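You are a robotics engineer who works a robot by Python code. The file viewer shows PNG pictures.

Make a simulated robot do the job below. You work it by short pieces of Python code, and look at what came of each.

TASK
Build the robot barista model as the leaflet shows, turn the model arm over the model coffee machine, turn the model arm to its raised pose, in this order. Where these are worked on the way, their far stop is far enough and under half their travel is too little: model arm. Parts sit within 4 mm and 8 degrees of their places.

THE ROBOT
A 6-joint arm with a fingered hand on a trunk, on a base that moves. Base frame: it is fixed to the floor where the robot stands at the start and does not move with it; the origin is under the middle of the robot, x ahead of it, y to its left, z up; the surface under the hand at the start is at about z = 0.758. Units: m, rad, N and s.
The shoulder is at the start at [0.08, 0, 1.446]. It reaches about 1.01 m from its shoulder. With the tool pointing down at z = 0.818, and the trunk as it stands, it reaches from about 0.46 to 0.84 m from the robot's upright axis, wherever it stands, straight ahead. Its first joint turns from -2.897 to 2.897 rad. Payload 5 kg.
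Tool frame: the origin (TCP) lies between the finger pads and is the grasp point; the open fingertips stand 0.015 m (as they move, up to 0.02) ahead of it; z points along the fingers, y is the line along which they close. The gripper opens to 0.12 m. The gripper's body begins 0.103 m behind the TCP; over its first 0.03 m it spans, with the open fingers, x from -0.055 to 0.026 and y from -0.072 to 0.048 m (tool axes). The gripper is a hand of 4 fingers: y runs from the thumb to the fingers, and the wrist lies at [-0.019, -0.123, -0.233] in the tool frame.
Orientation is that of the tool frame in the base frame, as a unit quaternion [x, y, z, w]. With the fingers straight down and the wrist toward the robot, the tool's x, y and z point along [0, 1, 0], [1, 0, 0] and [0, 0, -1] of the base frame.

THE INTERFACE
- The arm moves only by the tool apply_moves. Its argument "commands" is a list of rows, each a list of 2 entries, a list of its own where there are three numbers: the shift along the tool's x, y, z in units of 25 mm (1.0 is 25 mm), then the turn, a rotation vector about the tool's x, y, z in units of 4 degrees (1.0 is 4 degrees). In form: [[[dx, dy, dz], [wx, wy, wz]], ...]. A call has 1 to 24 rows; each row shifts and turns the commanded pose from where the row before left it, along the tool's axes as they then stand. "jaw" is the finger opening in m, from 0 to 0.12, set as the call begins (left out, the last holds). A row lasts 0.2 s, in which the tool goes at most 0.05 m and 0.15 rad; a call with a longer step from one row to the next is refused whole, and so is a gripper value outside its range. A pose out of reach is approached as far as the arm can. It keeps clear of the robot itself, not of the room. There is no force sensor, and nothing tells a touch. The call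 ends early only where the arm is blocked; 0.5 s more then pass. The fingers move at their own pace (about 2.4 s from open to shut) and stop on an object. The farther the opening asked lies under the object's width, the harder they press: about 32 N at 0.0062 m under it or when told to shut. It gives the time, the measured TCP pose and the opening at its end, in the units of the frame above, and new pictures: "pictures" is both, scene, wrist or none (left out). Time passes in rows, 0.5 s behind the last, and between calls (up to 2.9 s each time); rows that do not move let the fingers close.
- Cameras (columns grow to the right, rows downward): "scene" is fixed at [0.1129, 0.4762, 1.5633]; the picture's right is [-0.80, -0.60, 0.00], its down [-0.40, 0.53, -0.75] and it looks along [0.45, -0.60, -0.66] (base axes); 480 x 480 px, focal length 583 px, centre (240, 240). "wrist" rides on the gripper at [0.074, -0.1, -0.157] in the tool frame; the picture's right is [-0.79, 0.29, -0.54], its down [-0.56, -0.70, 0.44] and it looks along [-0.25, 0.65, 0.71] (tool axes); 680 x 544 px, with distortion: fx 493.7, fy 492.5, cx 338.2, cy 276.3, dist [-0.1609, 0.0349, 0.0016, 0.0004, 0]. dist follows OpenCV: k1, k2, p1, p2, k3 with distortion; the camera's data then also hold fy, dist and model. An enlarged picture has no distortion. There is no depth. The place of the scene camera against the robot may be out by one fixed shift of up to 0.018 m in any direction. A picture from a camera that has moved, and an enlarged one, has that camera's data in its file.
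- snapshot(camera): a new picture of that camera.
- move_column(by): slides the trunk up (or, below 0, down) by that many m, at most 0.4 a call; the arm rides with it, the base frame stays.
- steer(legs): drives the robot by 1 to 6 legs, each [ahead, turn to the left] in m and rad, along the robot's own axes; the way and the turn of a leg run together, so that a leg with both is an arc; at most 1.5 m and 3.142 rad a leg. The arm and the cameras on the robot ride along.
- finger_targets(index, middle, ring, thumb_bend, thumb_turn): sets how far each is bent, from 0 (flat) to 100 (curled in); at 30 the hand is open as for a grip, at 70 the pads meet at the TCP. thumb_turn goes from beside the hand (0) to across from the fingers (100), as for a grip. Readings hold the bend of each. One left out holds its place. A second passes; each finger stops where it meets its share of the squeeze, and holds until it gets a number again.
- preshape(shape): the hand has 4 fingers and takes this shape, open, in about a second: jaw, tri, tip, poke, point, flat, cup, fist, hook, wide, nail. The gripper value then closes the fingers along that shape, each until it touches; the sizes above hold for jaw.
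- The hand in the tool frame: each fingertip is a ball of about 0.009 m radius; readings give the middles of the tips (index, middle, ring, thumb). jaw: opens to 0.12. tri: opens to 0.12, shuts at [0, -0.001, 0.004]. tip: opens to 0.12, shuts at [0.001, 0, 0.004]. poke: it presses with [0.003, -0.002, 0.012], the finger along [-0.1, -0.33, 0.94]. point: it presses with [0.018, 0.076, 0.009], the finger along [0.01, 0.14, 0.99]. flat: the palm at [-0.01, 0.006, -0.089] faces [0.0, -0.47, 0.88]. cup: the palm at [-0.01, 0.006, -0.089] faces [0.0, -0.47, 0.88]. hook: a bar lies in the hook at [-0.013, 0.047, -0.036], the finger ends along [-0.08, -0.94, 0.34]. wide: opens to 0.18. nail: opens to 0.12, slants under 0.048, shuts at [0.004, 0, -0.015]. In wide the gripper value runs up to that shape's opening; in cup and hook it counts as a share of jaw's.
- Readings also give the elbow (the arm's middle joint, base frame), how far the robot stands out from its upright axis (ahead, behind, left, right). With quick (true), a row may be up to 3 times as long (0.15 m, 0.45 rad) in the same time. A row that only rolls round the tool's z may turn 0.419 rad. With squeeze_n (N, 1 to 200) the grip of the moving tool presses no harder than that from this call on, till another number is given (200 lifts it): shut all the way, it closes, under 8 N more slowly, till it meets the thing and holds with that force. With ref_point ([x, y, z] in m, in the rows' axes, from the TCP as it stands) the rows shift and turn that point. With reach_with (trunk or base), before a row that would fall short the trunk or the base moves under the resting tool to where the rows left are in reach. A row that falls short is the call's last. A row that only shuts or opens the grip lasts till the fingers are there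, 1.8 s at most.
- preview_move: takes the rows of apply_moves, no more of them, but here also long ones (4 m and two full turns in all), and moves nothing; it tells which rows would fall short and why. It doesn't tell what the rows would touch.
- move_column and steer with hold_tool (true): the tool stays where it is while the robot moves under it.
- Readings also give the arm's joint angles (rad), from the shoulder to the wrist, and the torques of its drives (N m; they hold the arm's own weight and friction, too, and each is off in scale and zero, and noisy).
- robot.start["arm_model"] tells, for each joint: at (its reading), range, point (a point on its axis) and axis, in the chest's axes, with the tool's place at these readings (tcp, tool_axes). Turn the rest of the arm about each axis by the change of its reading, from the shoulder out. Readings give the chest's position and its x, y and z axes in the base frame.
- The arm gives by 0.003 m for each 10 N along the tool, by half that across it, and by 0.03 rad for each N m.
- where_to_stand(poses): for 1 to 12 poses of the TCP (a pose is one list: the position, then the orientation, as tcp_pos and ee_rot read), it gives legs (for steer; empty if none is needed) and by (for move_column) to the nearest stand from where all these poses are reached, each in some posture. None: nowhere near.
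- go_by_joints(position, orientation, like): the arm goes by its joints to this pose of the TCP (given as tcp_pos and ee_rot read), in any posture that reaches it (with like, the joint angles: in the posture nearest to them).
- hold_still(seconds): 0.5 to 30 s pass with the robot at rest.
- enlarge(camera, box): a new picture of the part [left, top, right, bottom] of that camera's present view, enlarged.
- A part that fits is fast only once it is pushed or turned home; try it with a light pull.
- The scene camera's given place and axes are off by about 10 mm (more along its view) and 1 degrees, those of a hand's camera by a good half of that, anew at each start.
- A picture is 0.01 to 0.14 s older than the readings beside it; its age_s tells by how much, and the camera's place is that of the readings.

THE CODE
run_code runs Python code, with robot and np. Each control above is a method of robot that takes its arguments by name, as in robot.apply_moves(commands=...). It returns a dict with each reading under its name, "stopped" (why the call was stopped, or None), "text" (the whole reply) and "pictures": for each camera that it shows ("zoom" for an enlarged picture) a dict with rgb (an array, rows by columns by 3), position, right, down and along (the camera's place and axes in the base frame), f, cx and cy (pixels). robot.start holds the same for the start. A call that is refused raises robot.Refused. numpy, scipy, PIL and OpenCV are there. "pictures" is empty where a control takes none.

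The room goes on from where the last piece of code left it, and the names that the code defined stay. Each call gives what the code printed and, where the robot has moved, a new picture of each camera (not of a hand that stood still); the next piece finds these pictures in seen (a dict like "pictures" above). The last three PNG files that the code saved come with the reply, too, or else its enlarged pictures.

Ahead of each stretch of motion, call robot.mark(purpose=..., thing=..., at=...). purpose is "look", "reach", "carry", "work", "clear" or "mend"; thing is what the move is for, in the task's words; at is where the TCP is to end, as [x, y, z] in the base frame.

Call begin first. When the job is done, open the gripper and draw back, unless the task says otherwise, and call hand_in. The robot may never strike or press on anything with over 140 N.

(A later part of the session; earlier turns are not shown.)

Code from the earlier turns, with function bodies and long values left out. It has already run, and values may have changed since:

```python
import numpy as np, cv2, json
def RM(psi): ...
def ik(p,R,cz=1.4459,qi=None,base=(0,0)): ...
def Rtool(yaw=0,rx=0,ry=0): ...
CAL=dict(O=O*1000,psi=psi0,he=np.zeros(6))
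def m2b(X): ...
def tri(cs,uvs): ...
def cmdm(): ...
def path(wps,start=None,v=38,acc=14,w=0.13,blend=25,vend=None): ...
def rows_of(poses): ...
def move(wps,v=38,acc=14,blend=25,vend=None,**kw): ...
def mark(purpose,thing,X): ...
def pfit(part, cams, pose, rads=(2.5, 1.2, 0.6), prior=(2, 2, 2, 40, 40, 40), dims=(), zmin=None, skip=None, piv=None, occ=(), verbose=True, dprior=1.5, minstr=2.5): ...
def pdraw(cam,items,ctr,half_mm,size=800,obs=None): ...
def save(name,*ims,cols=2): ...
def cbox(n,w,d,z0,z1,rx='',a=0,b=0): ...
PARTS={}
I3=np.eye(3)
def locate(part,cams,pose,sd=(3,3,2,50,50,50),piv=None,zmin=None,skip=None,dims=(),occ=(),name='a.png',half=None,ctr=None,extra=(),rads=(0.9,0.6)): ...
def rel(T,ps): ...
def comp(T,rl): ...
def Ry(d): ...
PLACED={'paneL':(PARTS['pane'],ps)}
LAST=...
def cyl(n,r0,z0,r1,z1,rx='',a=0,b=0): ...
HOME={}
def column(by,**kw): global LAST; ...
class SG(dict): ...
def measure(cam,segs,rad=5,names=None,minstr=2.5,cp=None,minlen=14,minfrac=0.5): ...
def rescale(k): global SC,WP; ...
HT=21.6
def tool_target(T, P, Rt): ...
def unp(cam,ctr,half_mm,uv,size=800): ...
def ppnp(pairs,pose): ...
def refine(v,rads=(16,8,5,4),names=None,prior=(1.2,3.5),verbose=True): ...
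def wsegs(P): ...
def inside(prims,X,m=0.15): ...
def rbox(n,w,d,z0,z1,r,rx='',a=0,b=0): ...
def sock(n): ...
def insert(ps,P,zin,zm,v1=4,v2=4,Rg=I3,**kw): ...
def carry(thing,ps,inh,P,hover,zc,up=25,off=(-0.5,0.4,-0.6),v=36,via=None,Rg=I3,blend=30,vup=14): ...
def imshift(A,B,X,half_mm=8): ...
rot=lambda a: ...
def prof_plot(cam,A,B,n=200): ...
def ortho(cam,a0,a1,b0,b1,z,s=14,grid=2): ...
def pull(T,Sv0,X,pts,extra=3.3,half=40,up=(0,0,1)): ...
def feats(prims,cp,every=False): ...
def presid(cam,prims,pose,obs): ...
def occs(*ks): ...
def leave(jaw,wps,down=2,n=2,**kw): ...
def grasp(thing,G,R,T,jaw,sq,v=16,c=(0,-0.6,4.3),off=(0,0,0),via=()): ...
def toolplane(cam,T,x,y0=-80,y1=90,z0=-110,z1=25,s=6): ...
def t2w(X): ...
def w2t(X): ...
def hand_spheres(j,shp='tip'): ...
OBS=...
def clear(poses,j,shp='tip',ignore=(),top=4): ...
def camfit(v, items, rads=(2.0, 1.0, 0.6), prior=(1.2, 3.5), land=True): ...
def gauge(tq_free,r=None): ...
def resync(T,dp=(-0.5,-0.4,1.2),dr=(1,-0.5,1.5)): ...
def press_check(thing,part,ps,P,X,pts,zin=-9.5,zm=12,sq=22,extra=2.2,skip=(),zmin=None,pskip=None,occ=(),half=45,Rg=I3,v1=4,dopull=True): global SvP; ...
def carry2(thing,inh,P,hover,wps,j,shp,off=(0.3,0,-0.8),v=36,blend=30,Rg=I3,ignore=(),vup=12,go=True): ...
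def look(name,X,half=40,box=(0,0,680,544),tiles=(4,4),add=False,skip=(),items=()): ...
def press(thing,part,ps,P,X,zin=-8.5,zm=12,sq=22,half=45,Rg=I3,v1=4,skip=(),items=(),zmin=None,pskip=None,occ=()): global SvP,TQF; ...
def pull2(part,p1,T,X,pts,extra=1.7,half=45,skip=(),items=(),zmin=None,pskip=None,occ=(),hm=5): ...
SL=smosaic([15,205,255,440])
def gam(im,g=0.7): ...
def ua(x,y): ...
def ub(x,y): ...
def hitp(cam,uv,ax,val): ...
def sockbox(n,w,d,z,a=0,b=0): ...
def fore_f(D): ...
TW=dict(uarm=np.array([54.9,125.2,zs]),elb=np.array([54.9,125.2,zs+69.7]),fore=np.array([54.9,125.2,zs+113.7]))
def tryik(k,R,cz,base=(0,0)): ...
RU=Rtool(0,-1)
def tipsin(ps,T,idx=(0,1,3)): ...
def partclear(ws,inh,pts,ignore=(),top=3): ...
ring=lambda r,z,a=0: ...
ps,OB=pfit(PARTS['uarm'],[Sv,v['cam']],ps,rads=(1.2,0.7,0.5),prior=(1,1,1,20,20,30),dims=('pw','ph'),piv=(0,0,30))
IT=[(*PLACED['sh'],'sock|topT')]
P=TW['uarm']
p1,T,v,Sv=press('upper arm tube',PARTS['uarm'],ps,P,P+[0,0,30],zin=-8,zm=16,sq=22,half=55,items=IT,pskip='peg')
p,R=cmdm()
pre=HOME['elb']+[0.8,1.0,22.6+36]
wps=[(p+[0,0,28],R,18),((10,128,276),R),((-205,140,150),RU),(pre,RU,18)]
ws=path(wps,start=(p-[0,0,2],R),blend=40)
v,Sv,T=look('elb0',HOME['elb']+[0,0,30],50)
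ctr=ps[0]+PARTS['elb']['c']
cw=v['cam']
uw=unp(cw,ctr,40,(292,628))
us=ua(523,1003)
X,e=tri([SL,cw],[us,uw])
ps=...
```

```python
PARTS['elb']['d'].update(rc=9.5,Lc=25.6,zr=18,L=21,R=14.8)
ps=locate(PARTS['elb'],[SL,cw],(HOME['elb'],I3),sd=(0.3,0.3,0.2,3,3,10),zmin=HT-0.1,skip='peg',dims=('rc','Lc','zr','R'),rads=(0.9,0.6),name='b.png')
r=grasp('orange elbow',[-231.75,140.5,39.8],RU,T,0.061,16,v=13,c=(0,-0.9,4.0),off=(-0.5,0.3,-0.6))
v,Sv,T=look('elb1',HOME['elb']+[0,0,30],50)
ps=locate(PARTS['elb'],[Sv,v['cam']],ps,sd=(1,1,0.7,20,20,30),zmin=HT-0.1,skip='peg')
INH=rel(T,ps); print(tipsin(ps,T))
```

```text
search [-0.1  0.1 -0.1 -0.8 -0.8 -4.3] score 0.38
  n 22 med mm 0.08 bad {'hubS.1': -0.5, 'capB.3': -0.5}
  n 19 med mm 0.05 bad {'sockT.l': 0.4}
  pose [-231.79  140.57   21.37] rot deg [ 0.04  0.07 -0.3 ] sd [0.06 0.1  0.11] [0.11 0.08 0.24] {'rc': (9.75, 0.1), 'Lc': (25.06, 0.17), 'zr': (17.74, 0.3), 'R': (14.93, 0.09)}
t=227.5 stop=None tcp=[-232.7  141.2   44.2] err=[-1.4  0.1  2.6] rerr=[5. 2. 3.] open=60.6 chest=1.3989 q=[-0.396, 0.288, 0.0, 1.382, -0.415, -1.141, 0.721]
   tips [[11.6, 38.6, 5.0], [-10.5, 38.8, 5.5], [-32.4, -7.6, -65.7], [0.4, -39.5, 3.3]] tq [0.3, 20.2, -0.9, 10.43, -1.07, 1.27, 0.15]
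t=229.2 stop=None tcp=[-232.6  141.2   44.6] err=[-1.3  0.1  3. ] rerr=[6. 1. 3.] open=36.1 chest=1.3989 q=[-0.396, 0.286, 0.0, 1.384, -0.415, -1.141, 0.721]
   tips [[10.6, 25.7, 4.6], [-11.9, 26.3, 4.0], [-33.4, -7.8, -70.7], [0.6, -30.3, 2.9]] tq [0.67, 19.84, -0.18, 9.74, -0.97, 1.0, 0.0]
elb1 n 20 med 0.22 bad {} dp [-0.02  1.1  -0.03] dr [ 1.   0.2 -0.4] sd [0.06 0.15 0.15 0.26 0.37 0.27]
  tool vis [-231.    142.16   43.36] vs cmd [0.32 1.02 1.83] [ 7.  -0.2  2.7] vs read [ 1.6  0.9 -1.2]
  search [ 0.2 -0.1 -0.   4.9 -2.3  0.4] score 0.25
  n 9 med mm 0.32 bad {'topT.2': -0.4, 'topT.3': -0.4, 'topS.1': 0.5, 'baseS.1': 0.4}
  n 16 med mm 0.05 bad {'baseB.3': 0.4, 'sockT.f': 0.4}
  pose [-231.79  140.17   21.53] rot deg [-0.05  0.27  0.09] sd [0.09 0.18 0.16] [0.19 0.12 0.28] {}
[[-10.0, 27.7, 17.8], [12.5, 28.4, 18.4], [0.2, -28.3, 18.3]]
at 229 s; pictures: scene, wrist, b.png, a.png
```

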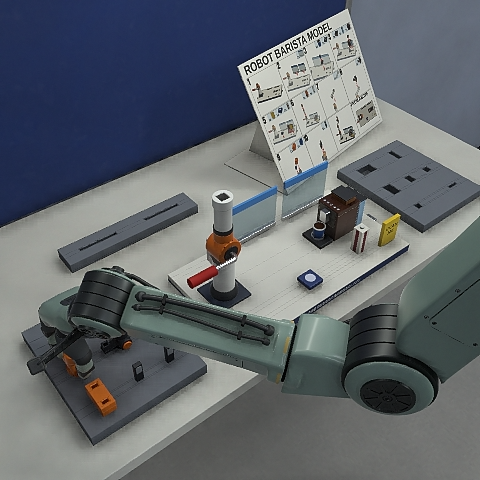

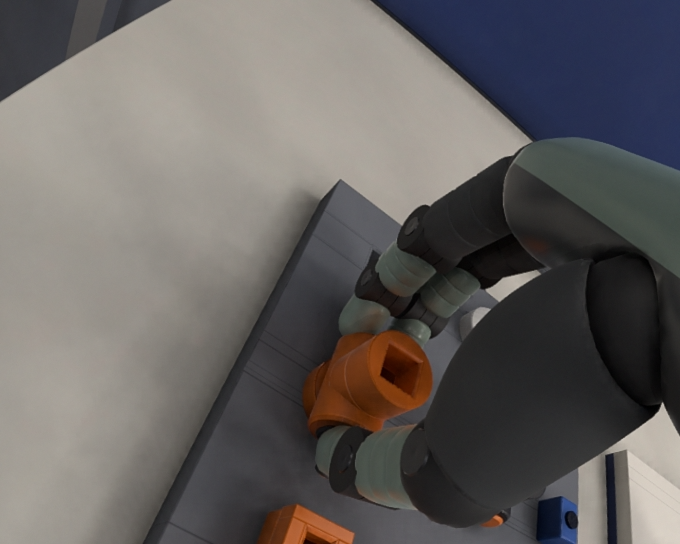

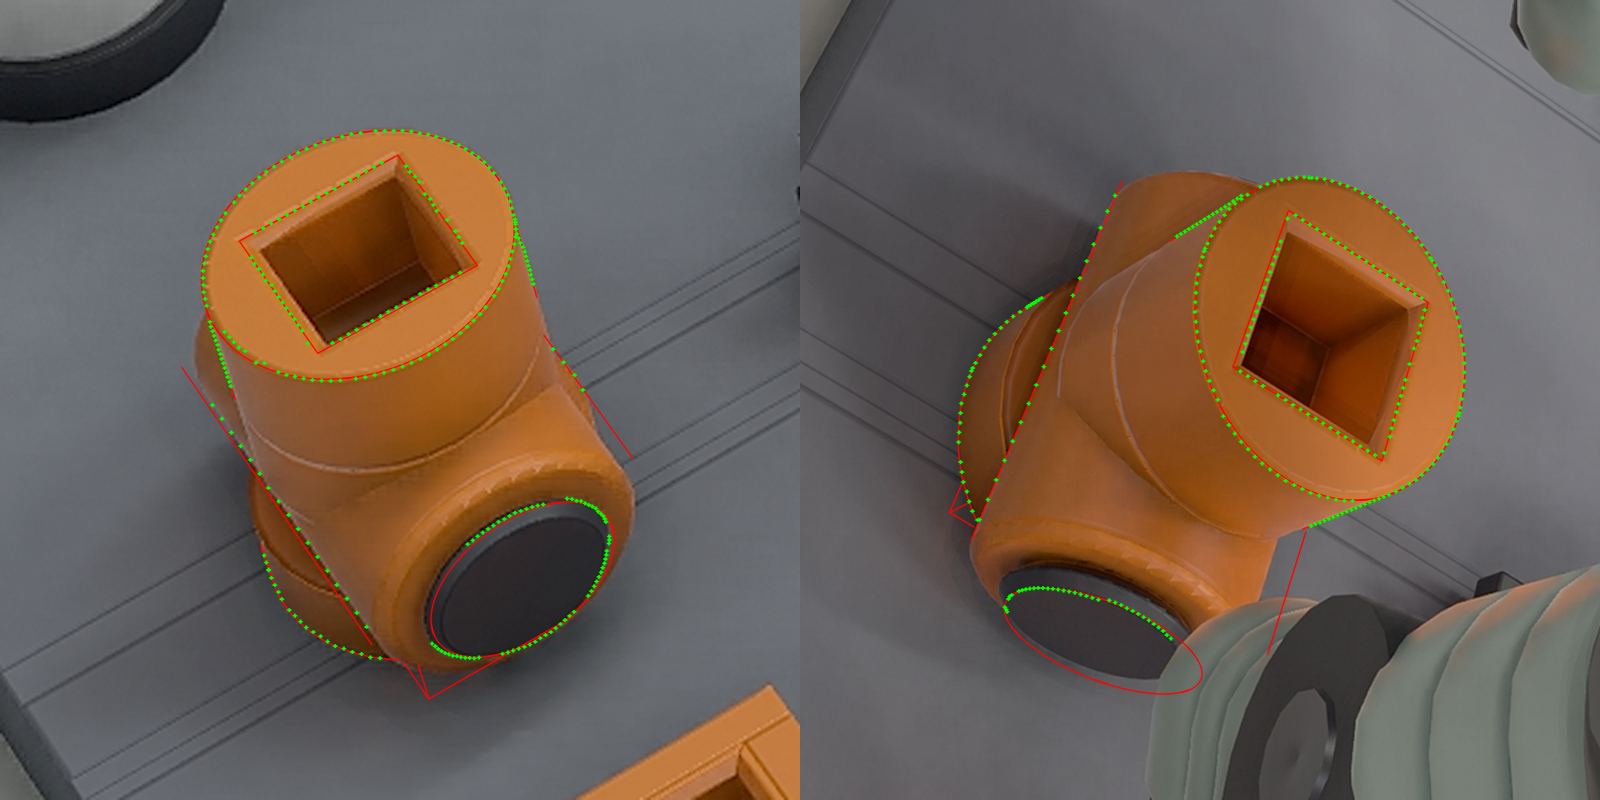

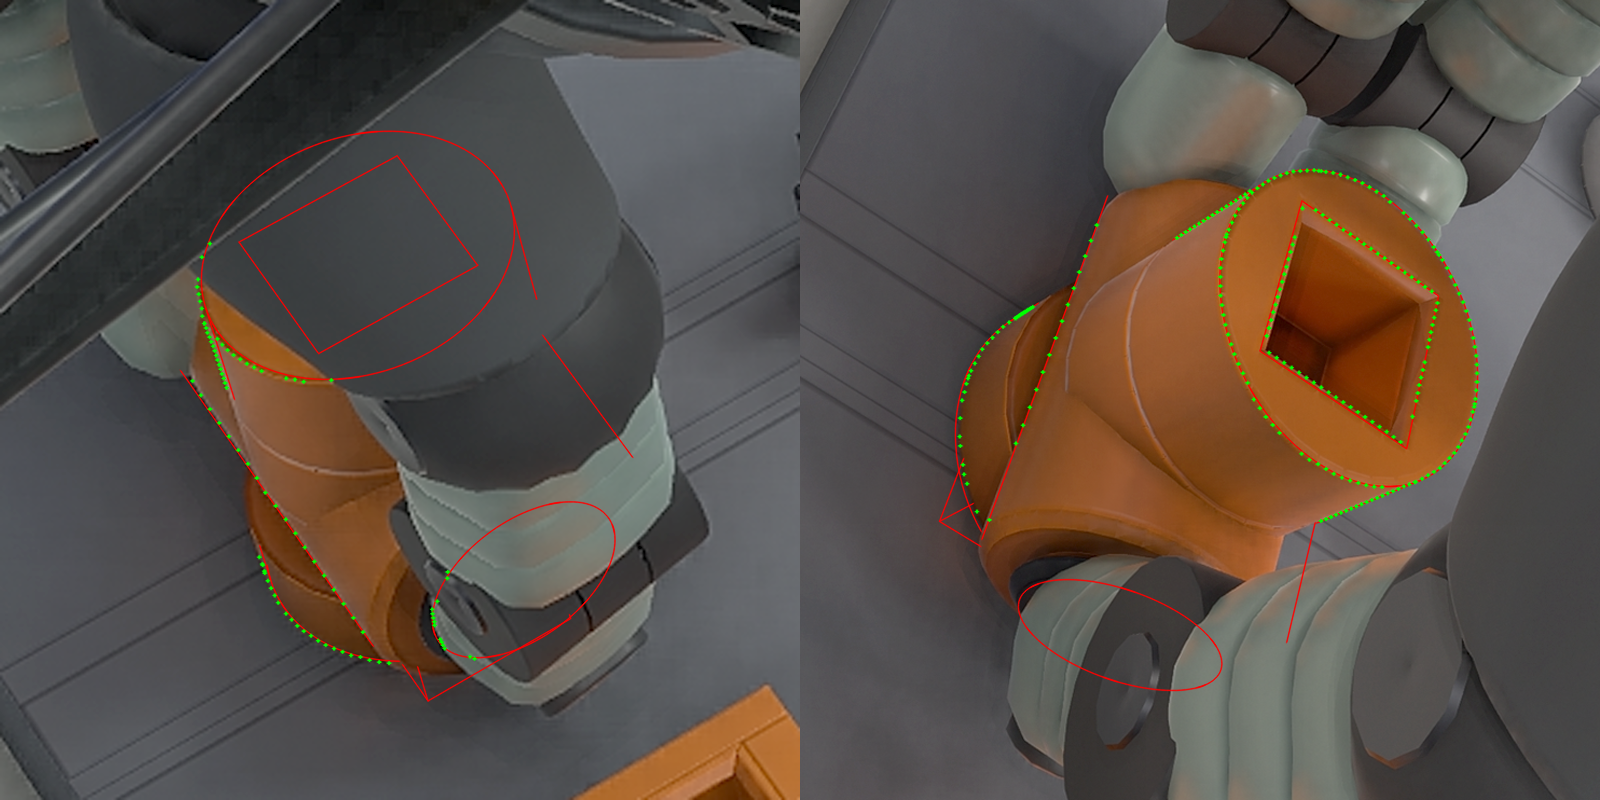

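```python
PARTS['elb']['d'].update(Lc=23.5,zr=16.5)
TW['elb']=PLACED['uarm'][1][0]+[0,0,69.6]; P=TW['elb']
del OBS['elbT']; p,R=cmdm()
wps=[(p+[0,0,26],0,12),((-200,138,190),0.3),((-15,128,305),1),((52,126,303),1)]
ws=carry2('orange elbow',INH,P,21,wps,38,'tri',go=False,blend=40,off=(0.3,0,-2)); partclear(ws[2:],INH,ring(17,0)+ring(11,-15))
r=carry2('orange elbow',INH,P,21,wps,38,'tri',blend=40,off=(0.3,0,-2)); ref=LAST
IT=[(*PLACED['sh'],'sock|topT'),(*PLACED['uarm'],'peg|sock')]
v,Sv,T=look('elb2',P+[0,0,20],55,items=IT)
ps=locate(PARTS['elb'],[Sv,v['cam']],comp(T,INH),sd=(1,1,1,40,50,40),piv=(0,0,18),extra=[PLACED['uarm']],ctr=np.array([0,0,8]),half=50,skip='cap')
print(rel(T,ps)[0],INH[0],tipsin(ps,T))
pu=locate(PARTS['uarm'],[Sv,v['cam']],PLACED['uarm'][1],sd=(0.3,0.3,0.3,5,8,5),name=None,skip='peg',occ=[(PARTS['elb']['f'](PARTS['elb']['d']),ps)]); print(pu[0]+pu[1]@[0,0,69.45])
```

```text
clearance [('uarm', (28.6, 'thumb', 15)), ('wristT', (29.2, 'middle', 0)), ('gripT', (33.8, 'thumb', 0)), ('trayL', (46.7, 'middle', 0))] rows 16
  part clearance [('uarm', (3.7, 15)), ('trayL', (23.5, 0)), ('wristT', (25.8, 0))]
  clearance [('uarm', (28.6, 'thumb', 15)), ('wristT', (29.2, 'middle', 0)), ('gripT', (33.8, 'thumb', 0)), ('trayL', (46.7, 'middle', 0))] rows 16
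t=233.2 stop=None tcp=[ 54.  126.5 286.2] err=[-1.8 -0.6  2.6] rerr=[3. 2. 3.] open=34.8 chest=1.3989 q=[0.218, 0.248, 0.0, 2.224, -0.017, -1.801, 0.019]
   tips [[10.6, 25.7, 4.6], [-10.8, 26.5, 4.7], [-33.8, -4.1, -77.9], [0.6, -30.3, 2.9]] tq [0.09, 16.55, -0.72, 8.05, -0.15, 1.6, 0.03]
  camfit dp [-1.37  0.83 -1.11] dr [ 0.7 -1.  -3.1] tool [ 54.65 127.41 285.67] vs cmd [-1.14  0.34  2.14] [(8, np.float64(0.09)), (21, np.float64(0.06))] 47 0.14
  tool vis [ 54.65 127.41 285.67] vs cmd [-1.14  0.34  2.14] [ 1.8 -2.2  3.7] vs read [ 0.7  0.9 -0.5]
  search [  0.   -0.4   0.2  12.4 -15.3  -3.8] score 0.41
  n 20 med mm 0.11 bad {'sockT.l': 0.4}
  n 18 med mm 0.14 bad {'sockT.f': 0.4}
  pose [ 54.08 124.98 264.24] rot deg [ 0.83 -0.94  0.53] sd [0.08 0.11 0.13] [0.09 0.08 0.34] {}
[ 0.6181 -2.9294 21.3688] [ 0.6774 -2.4505 21.7886] [[-9.6, 28.5, 17.2], [11.8, 29.2, 16.8], [0.2, -27.5, 18.2]]
  search [ 0.1  0.1  0.   1.8 -2.3  0.6] score 0.49
  n 28 med mm 0.09 bad {'topT.1': -0.4, 'topS.0': 0.5}
  n 23 med mm 0.04 bad {'baseT.4': -0.4}
  pose [ 55.03 125.36 172.91] rot deg [ 0.14 -0.17 -0.07] sd [0.06 0.06 0.1 ] [0.05 0.05 0.27] {}
[ 54.8335 125.1938 242.3578]
at 233 s; pictures: scene, wrist, a.png
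```

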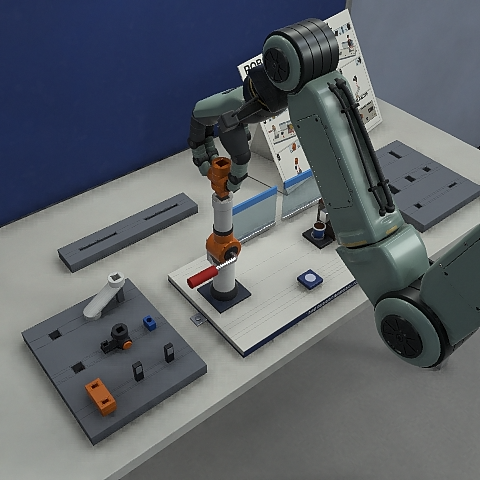

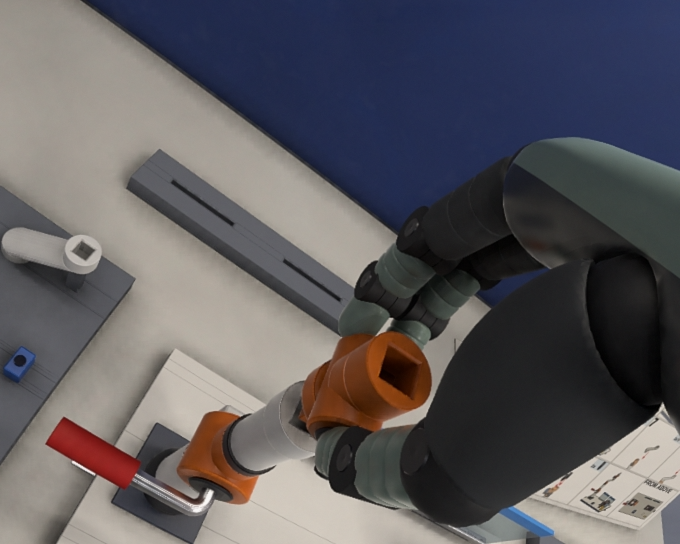

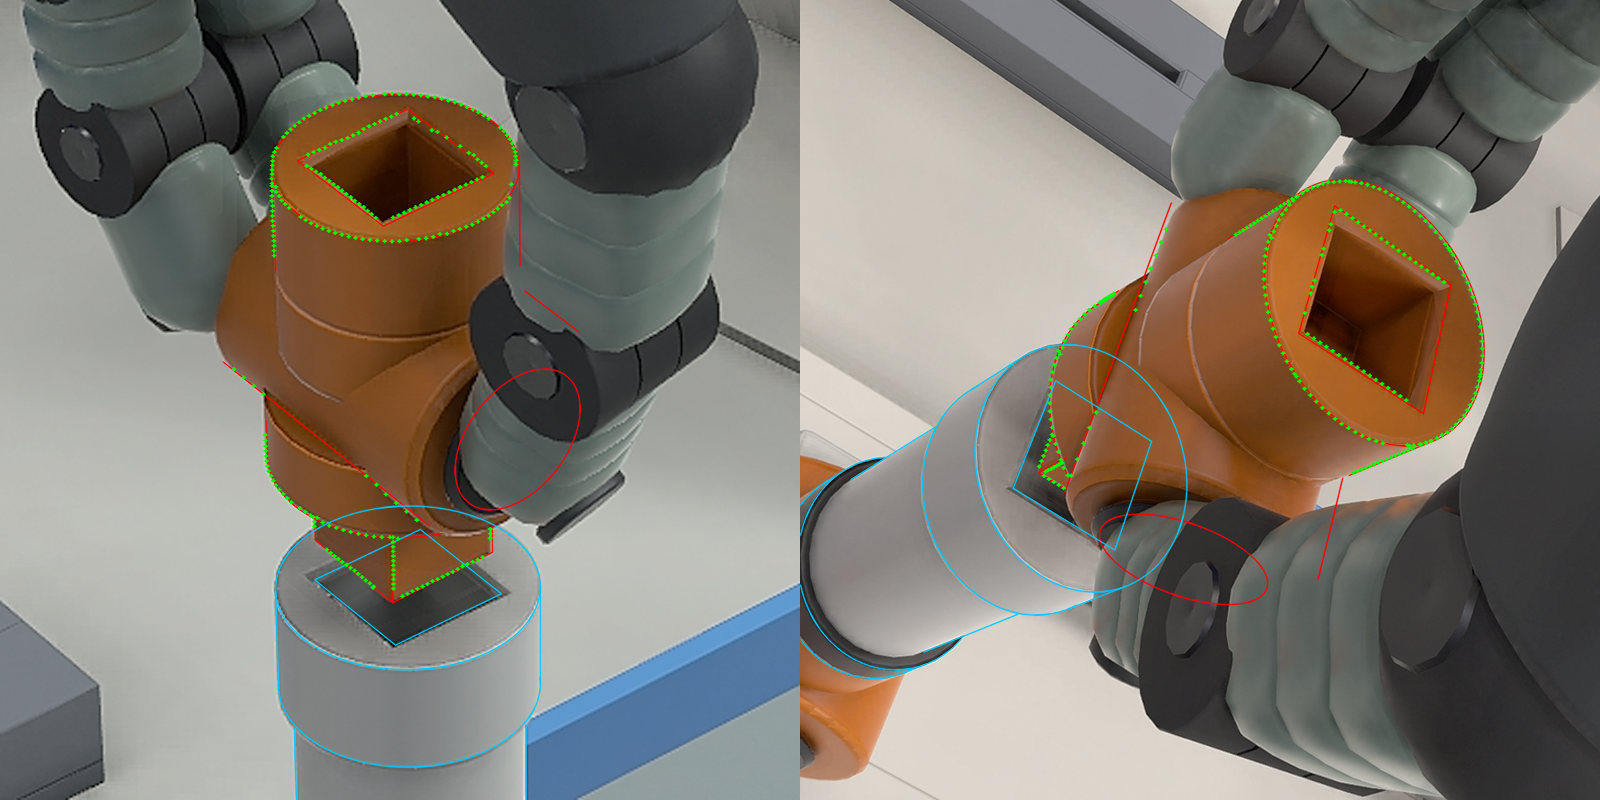

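```python
P=np.array([54.85,125.2,242.7]); TW['elb']=P
p1,T,v,Sv=press('orange elbow',PARTS['elb'],ps,P,P+[0,0,20],zin=-7,zm=17,sq=22,half=55,items=IT,pskip='peg|cap')
if abs(p1[0][2]-P[2])<1.2: p2,T,v,Sv=pull2(PARTS['elb'],p1,T,P+[0,0,20],[P+(-14,-8,2),P+(-12,8,44),P+(-14,-8,-66)],extra=1.0,half=55,items=IT,pskip='peg|cap')
```

```text
t=234.9 stop=None tcp=[ 56.8 127.6 264.3] err=[-0.1  0.   9.3] rerr=[14.  1. -0.] open=36.1 chest=1.3988 q=[0.227, 0.211, 0.0, 2.19, -0.003, -1.735, 0.035]
   tips [[12.1, 25.0, 3.1], [-11.7, 25.0, 5.0], [-33.8, -4.1, -77.9], [0.6, -30.3, 2.9]] tq [0.45, 8.64, -0.64, 2.55, -0.65, -0.2, -0.14]
  press N -14.2 [-1.1 -0.3 14.6]
  camfit dp [-0.91  0.14 -1.02] dr [ 1.9 -0.4 -2. ] tool [ 55.46 127.64 264.04] vs cmd [-1.45  0.09  9.1 ] [(8, np.float64(0.08)), (18, np.float64(0.09))] 47 0.19
  tool vis [ 55.46 127.64 264.04] vs cmd [-1.45  0.09  9.1 ] [13.3 -0.7  2.3] vs read [-1.4  0.1 -0.2]
  search [ 0.1  0.   0.4  2.6 -2.6  4.3] score 0.51
  n 17 med mm 0.06 bad {'topS.0': 0.4, 'sockT.l': 0.4}
  pose [ 54.92 125.26 243.04] rot deg [ 0.28 -0.15 -0.15] sd [0.19 0.25 0.25] [0.23 0.19 0.55] {}
t=236.0 stop=None tcp=[ 55.5 127.5 265. ] err=[-1.4 -0.   0. ] rerr=[ 6. -0.  1.] open=35.7 chest=1.3987 q=[0.227, 0.216, 0.0, 2.194, -0.003, -1.751, 0.035]
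   tips [[12.7, 25.5, 4.9], [-11.7, 25.0, 5.0], [-33.8, -4.1, -77.9], [0.6, -30.3, 2.9]] tq [1.51, 18.23, -0.2, 10.15, -0.34, 1.66, 0.0]
  pull N 5.0 [-1.4  2.8 -5.5]
  camfit dp [-0.37 -0.07 -1.01] dr [ 2.5 -0.5 -2.1] tool [ 55.5  127.76 264.69] vs cmd [-1.41  0.21 -0.24] [(8, np.float64(0.06)), (18, np.float64(0.09))] 47 0.17
  tool vis [ 55.5  127.76 264.69] vs cmd [-1.41  0.21 -0.24] [ 7.2 -1.6  2.2] vs read [-0.   0.2 -0.3]
  image shift [([0.08, 0.01], 0.998), ([0.05, -0.42], 0.995), ([0.03, 0.0], 0.999)]
  search [ 0.1  0.  -0.  -2.4  0.5 -3. ] score 0.48
  n 17 med mm 0.05 bad {'topS.0': 0.4, 'sockT.l': 0.4}
  pose [ 54.98 125.29 243.  ] rot deg [ 0.23 -0.13 -0.38] sd [0.19 0.25 0.25] [0.24 0.19 0.55] {}
at 236 s; pictures: scene, wrist, a.png, b.png
```

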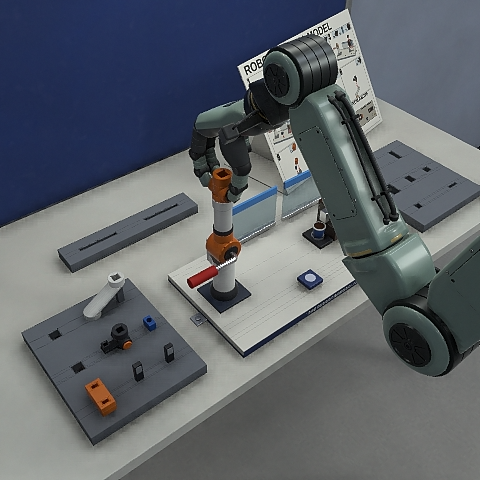

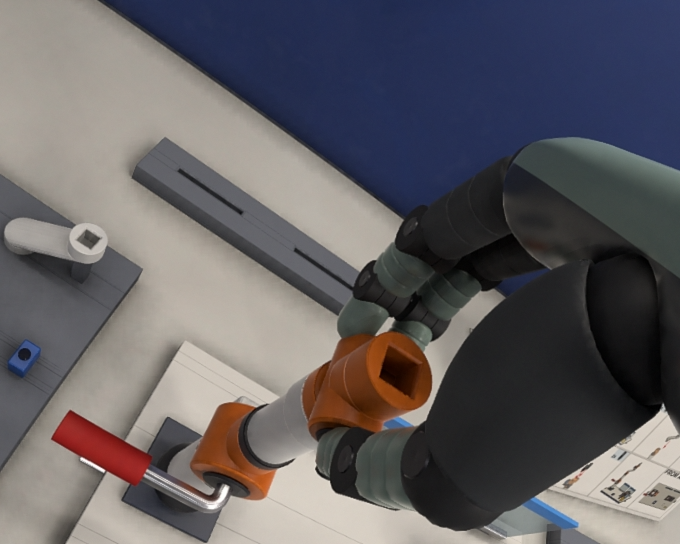

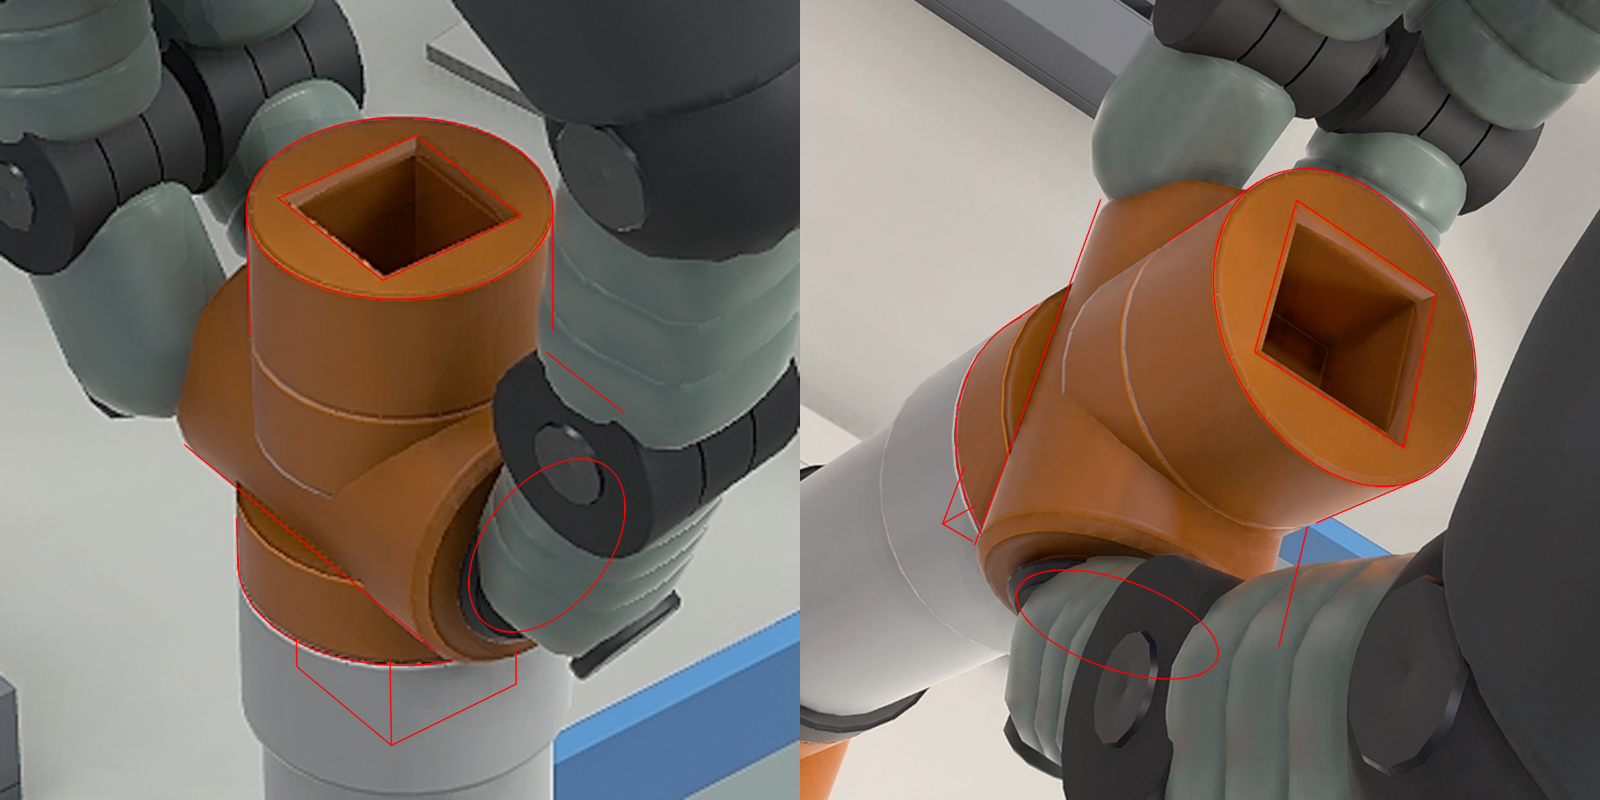

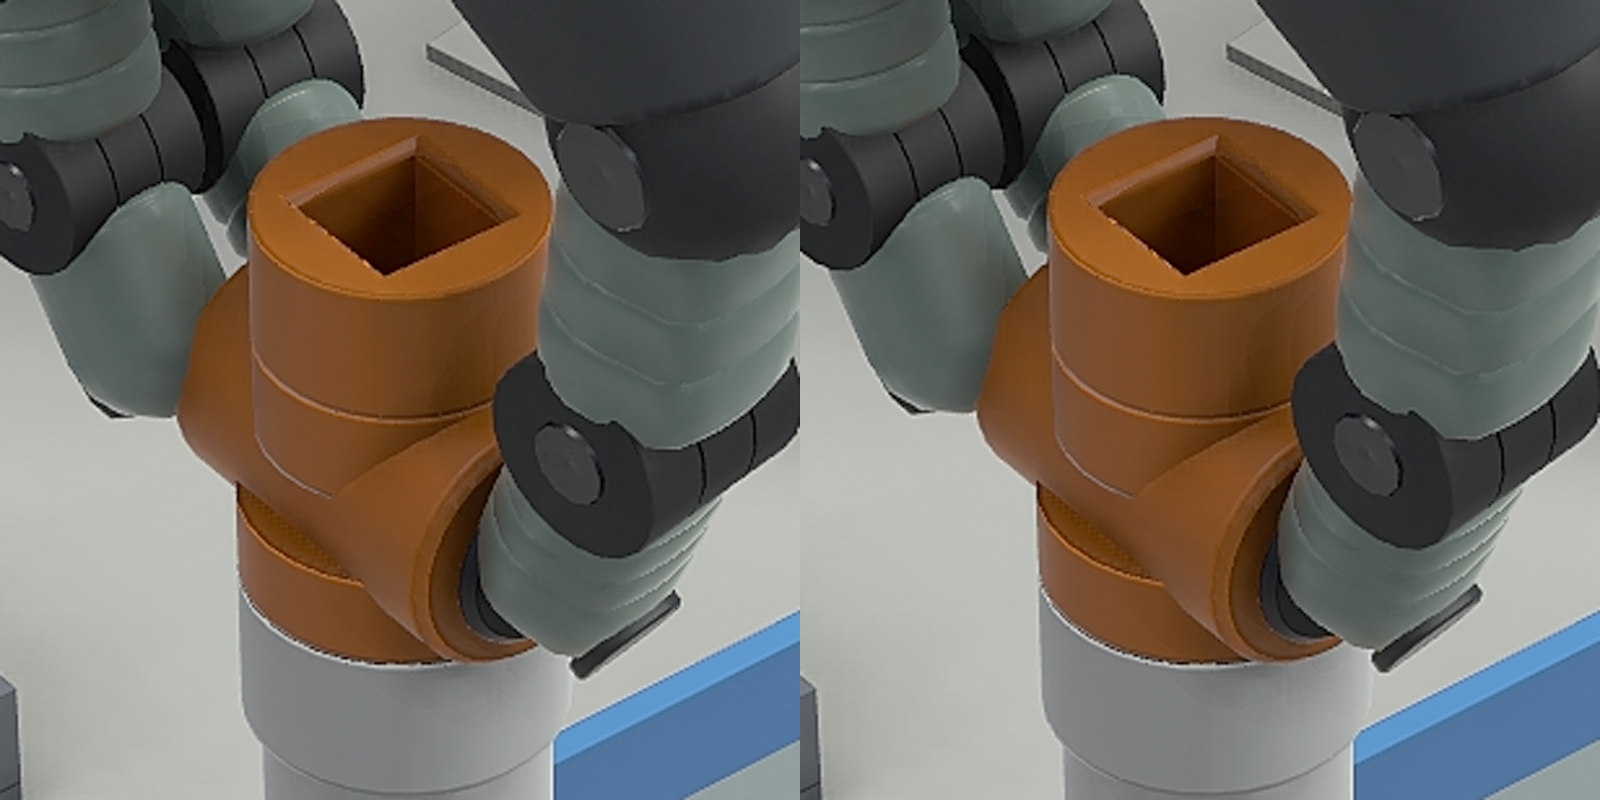

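```python
PLACED['elb']=(PARTS['elb'],(np.array([54.9,125.25,242.9]),I3)); OBS['elb']=(38,72,101.5,149,242,287.2)
RF=Ry(-34)@Rtool(0,-1); GF=HOME['fore']+[22,0,23.8]; ptF=GF-RF@np.array([0,-1.2,4.0]); pre=ptF-RF[:,2]*36
p,R=cmdm()
wps=[(p+[0,0,46],R,20),((0,135,322),Ry(-6)@RU),(pre+[5,-5,75],RF),(pre,RF,18)]
ws=path(wps,start=(p-[0,0,2],R),blend=35); clear(ws[2:],58,'tri',top=5,ignore=('foreT1','foreT2')); clear([(ptF,RF)],46,'tri',ignore=('foreT1','foreT2'))
print(robot.preview_move(commands=rows_of(ws+[(ptF,RF)]))['text'][:100],ik(m2b(ptF),RM(CAL['psi'])@RF,1.399,np.array([0,0.5,0,1,0,-1.2,0.])))
mark('clear','orange elbow',p+[0,0,46]); mark('reach','forearm',ptF)
leave(0.058,wps,down=2,n=1,blend=35)
v,Sv,T=look('fore0',HOME['fore']+[28,0,30],55)
PARTS['fore']['d'].update(pw=14,ph=14)
ps=locate(PARTS['fore'],[SL,v['cam']],(HOME['fore'],I3),sd=(0.5,0.5,0.3,3,3,10),zmin=HT-0.1,skip='peg',dims=('da','h','z0','z1','r'),rads=(1.5,0.9,0.6))
```

```text
clearance [('elb', (15.4, 'thumb', 0)), ('wristT', (23.6, 'thumb', 13)), ('trayL', (38.2, 'index', 13)), ('uarm', (59.4, 'thumb', 0)), ('table', (59.8, 'index', 13))] rows 14
  clearance [('trayL', (8.3, 'index', 0)), ('wristT', (16.2, 'thumb', 0)), ('table', (29.9, 'index', 0)), ('camT', (46.5, 'thumb', 0))] rows 1
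every row is in reach
fingertips at the last pose, as now bent (base frame): [[0.751, 0.072, 0.782], (array([-0.366 ,  0.5917,  0.    ,  0.8222, -0.8677, -1.2187,  0.6426]), np.float64(2.3837604260183227e-08))
t=239.8 stop=None tcp=[-160.7  225.    81.2] err=[-0.6 -0.8  2.6] rerr=[-0.  1. -2.] open=57.9 chest=1.3988 q=[-0.394, 0.606, 0.0, 0.897, -0.85, -1.299, 0.593]
   tips [[11.4, 37.8, 5.6], [-10.8, 37.9, 4.5], [-33.3, -8.2, -65.7], [-0.1, -38.6, 3.1]] tq [0.94, 25.33, -0.55, 10.01, -1.61, 0.47, 0.0]
fore0 n 26 med 0.37 bad {'plateT.b': 1.7, 'rkT.f#0': 1.6, 'rkT.l': -2.1} dp [-0.23  1.71 -1.6 ] dr [ 0.2 -2.6  1.4] sd [0.07 0.12 0.13 0.22 0.37 0.45]
  tool vis [-159.27  226.08   81.17] vs cmd [0.8  0.31 2.58] [-1.3 -4.3  0. ] vs read [1.4 1.1 0. ]
  search [ 0.   0.2  0.1  1.8  0.  -2. ] score 0.36
  n 19 med mm 0.15 bad {'tubeS.0': -0.4, 'baseB.2': -0.4, 'baseS.1': 0.4, 'sockT.r': -0.5, 'sockT.b': -0.5}
  n 13 med mm 0.15 bad {'sockT.b': 0.6}
  pose [-159.66  225.27   22.01] rot deg [0.17 0.04 0.3 ] sd [0.14 0.12 0.15] [0.15 0.16 0.2 ] {'da': (55.11, 0.21), 'h': (59.04, 0.22), 'z0': (9.68, 0.33), 'z1': (47.35, 0.5), 'r': (12.11, 0.07)}
at 240 s; pictures: scene, wrist, a.png
```

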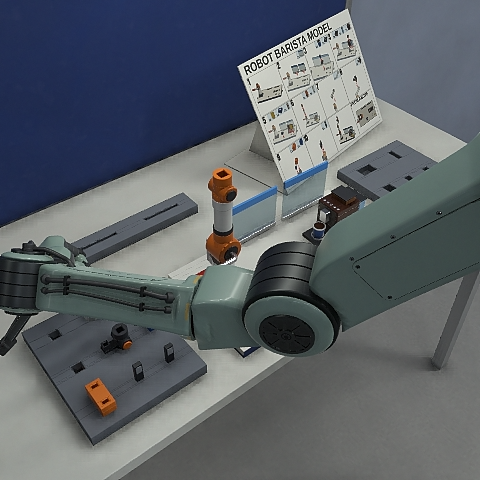

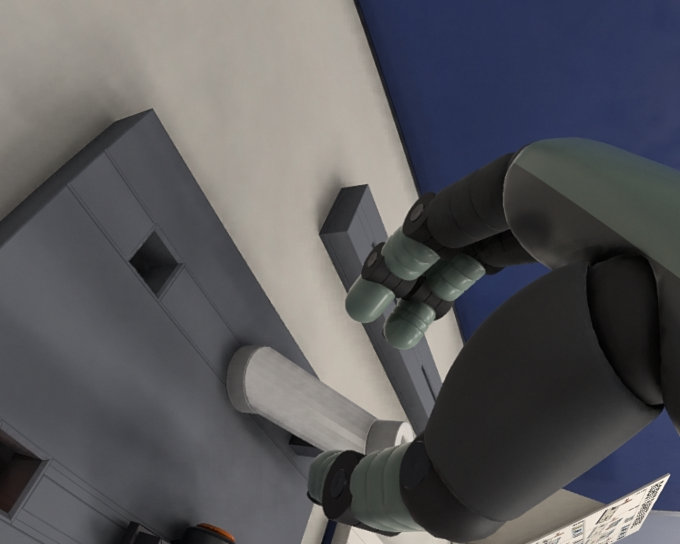

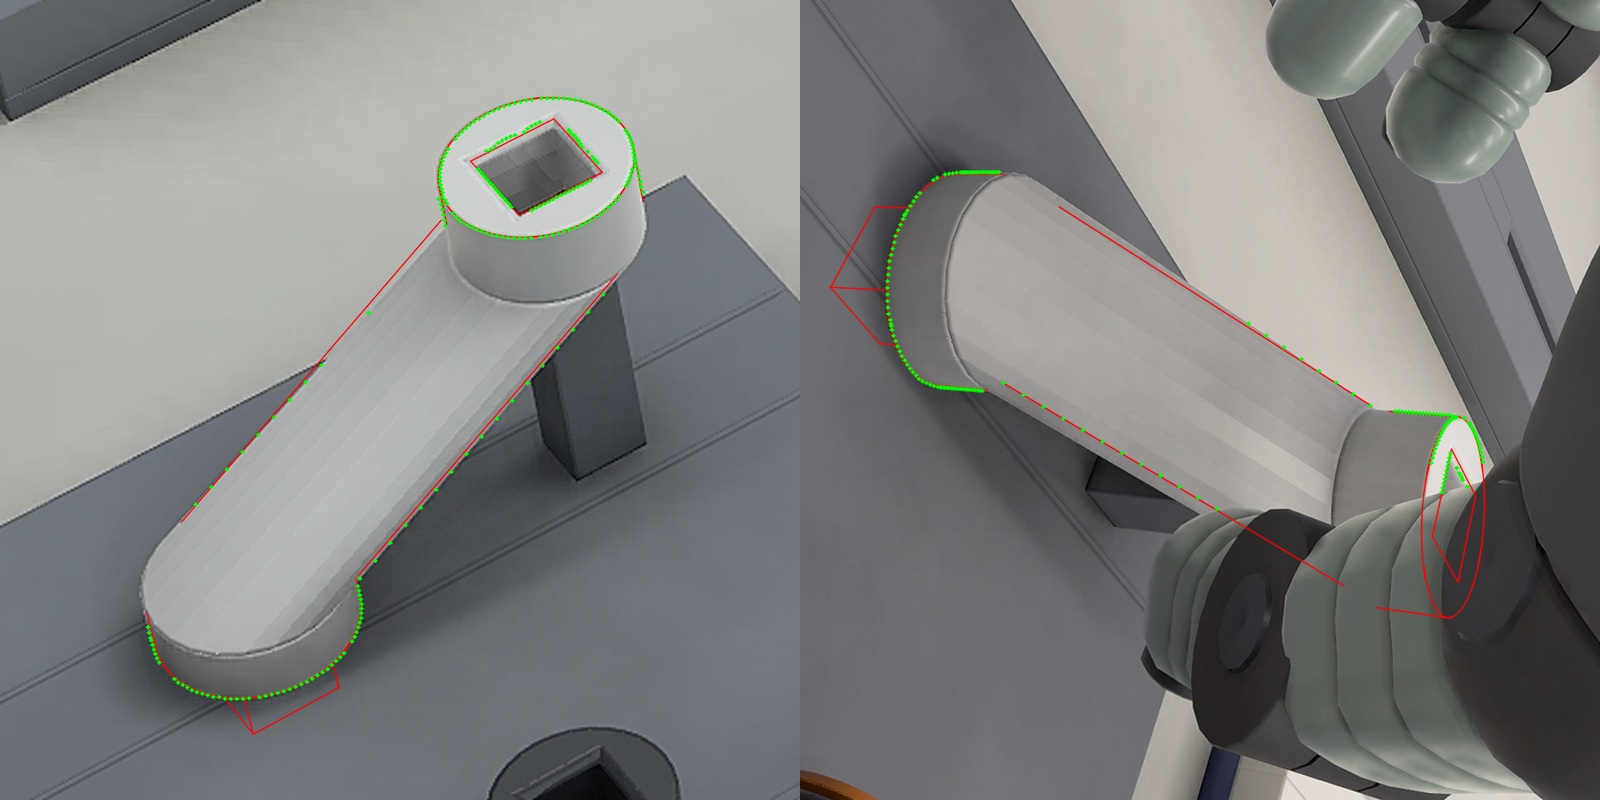

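```python
def fore_f(D):
    return [cyl('top',D['rt'],D['zc'],D['rt'],D['h'],r'T|S|B\.[2345]',a=D['da']),('cyl','tube',(4,0,D['hb']+3),7.5,(D['da']-4,0,D['zc']-3),7.5,'none'),cyl('base',D['rb'],0,D['rb'],D['hb'],r'B|S|T\.[234]'),sockbox('sock',D['s'],D['s'],D['h'],a=D['da']),cbox('peg',D['pw'],D['pw'],-D['ph'],0,'B|V')]
PARTS['fore']['f']=fore_f; PARTS['fore']['d'].update(zc=46,hb=8,h=59.5,s=15)
ps=locate(PARTS['fore'],[SL,v['cam']],(HOME['fore'],I3),sd=(0.5,0.5,0.2,3,3,10),zmin=HT-0.1,skip='peg|sock',dims=('da','h','zc','hb','rb','rt'),rads=(1.5,0.9,0.6))
```

```text
search [ 0.   0.2  0.1  1.2 -0.2 -3.2] score 0.35
  n 20 med mm 0.07 bad {'topT.2': 0.4}
  n 15 med mm 0.03 bad {}
  pose [-159.45  225.48   21.96] rot deg [ 0.06  0.12 -0.18] sd [0.11 0.09 0.11] [0.14 0.14 0.18] {'da': (54.68, 0.17), 'h': (59.41, 0.18), 'zc': (45.53, 0.19), 'hb': (9.58, 0.1), 'rb': (14.94, 0.04), 'rt': (13.93, 0.05)}
at 240 s; pictures: a.png
```

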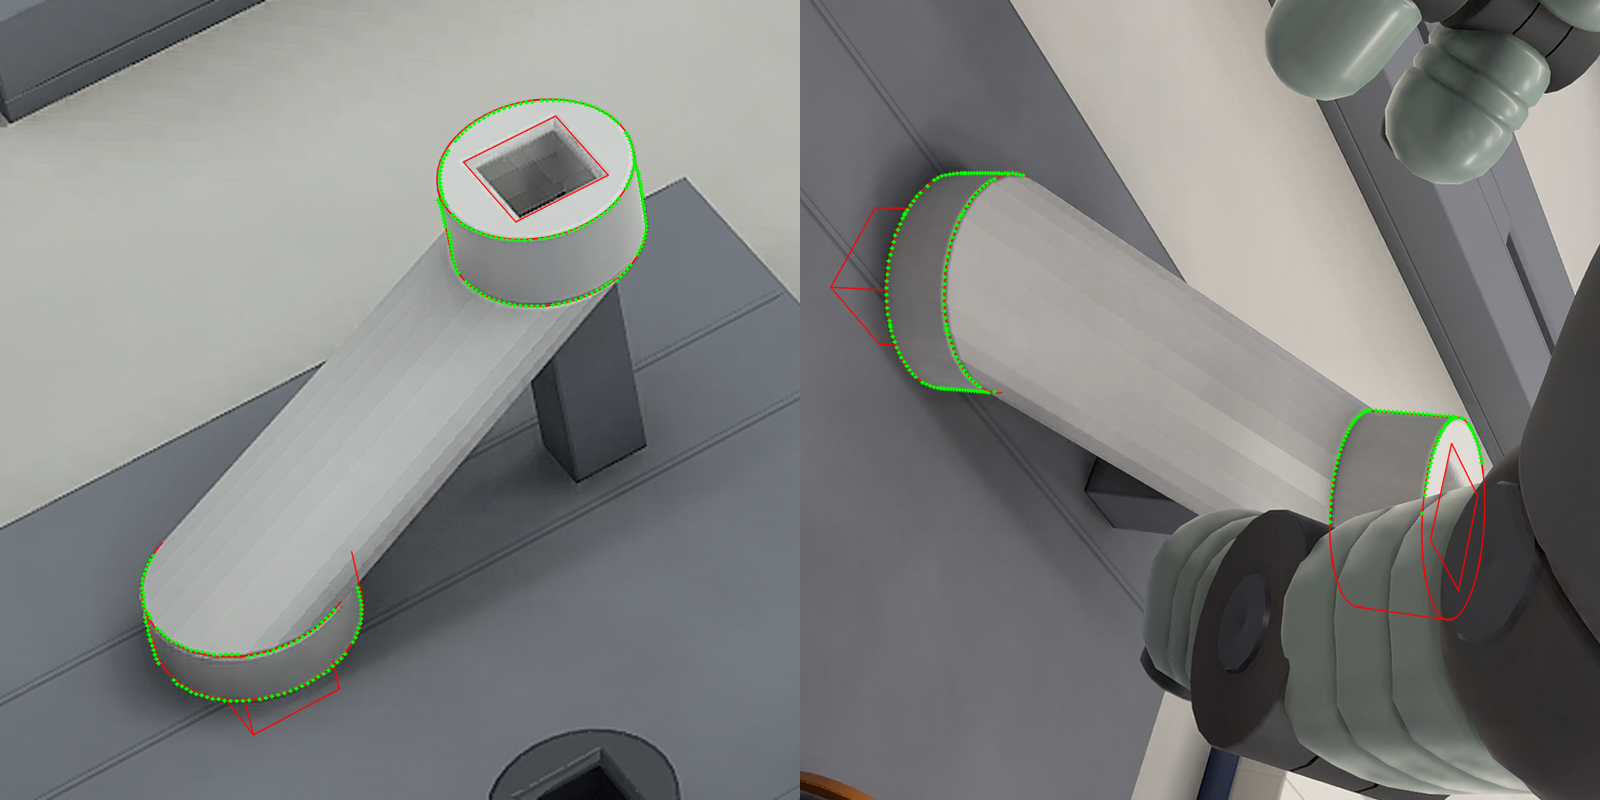

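```python
HOME['fore']=np.array([-159.6,225.35,21.75])
RF=Ry(-33.2)@Rtool(0,-1); GF=HOME['fore']+[21,0,10+21*36/55]
pt,Rt=tool_target(T,GF-RF@np.array([0,-1.2,4.0]),RF); pt=pt+[0,0,-0.3]; mark('reach','forearm',pt)
move([(pt,Rt)],v=13,jaw=0.040)
v,Sv,T=look('fore1',HOME['fore']+[28,0,30],30)
ps=locate(PARTS['fore'],[SL,v['cam']],ps,sd=(0.5,0.5,0.3,3,3,10),zmin=HT-0.1,skip='peg|sock')
def offaxis(ps,T): 
    n=np.array([-36,0,55])/np.hypot(36,55); return [round(float((np.array(t)-[0,0,10])@n),1) for t in tipsin(ps,T)]
print(tipsin(ps,T),offaxis(ps,T))
```

```text
t=241.0 stop=None tcp=[-143.5  224.8   49.8] err=[-1.9 -1.4  3.8] rerr=[ 3.  3. -2.] open=39.7 chest=1.4007 q=[-0.367, 0.581, 0.0, 0.845, -0.853, -1.216, 0.644]
   tips [[11.8, 28.3, 4.1], [-11.2, 28.2, 4.7], [-33.3, -8.2, -65.7], [-0.7, -30.7, 2.8]] tq [0.27, 25.24, -0.36, 9.21, -1.7, 0.49, 0.04]
fore1 n 26 med 0.39 bad {'rkT.f#0': 2.4, 'rkT.f#2': 1.7, 'rkT.l': -2.3} dp [ 0.68  0.02 -1.44] dr [ 1.9 -1.2  0.7] sd [0.05 0.11 0.1  0.2  0.32 0.35]
  tool vis [-141.31  225.76   47.82] vs cmd [ 0.29 -0.41  1.84] [ 2.1 -0.2 -0.7] vs read [ 2.2  1.  -2. ]
  search [ 0.  -0.1  0.1 -0.3  0.3 -0.1] score 0.38
  n 20 med mm 0.09 bad {}
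  n 9 med mm 0.04 bad {}
  pose [-159.52  225.42   21.95] rot deg [ 0.03  0.22 -0.19] sd [0.09 0.09 0.1 ] [0.14 0.12 0.19] {}
[[10.1, 28.8, 16.5], [29.7, 28.7, 28.6], [20.6, -30.2, 23.4]] [-0.1, -0.7, -0.1]
at 241 s; pictures: scene, wrist, a.png
```

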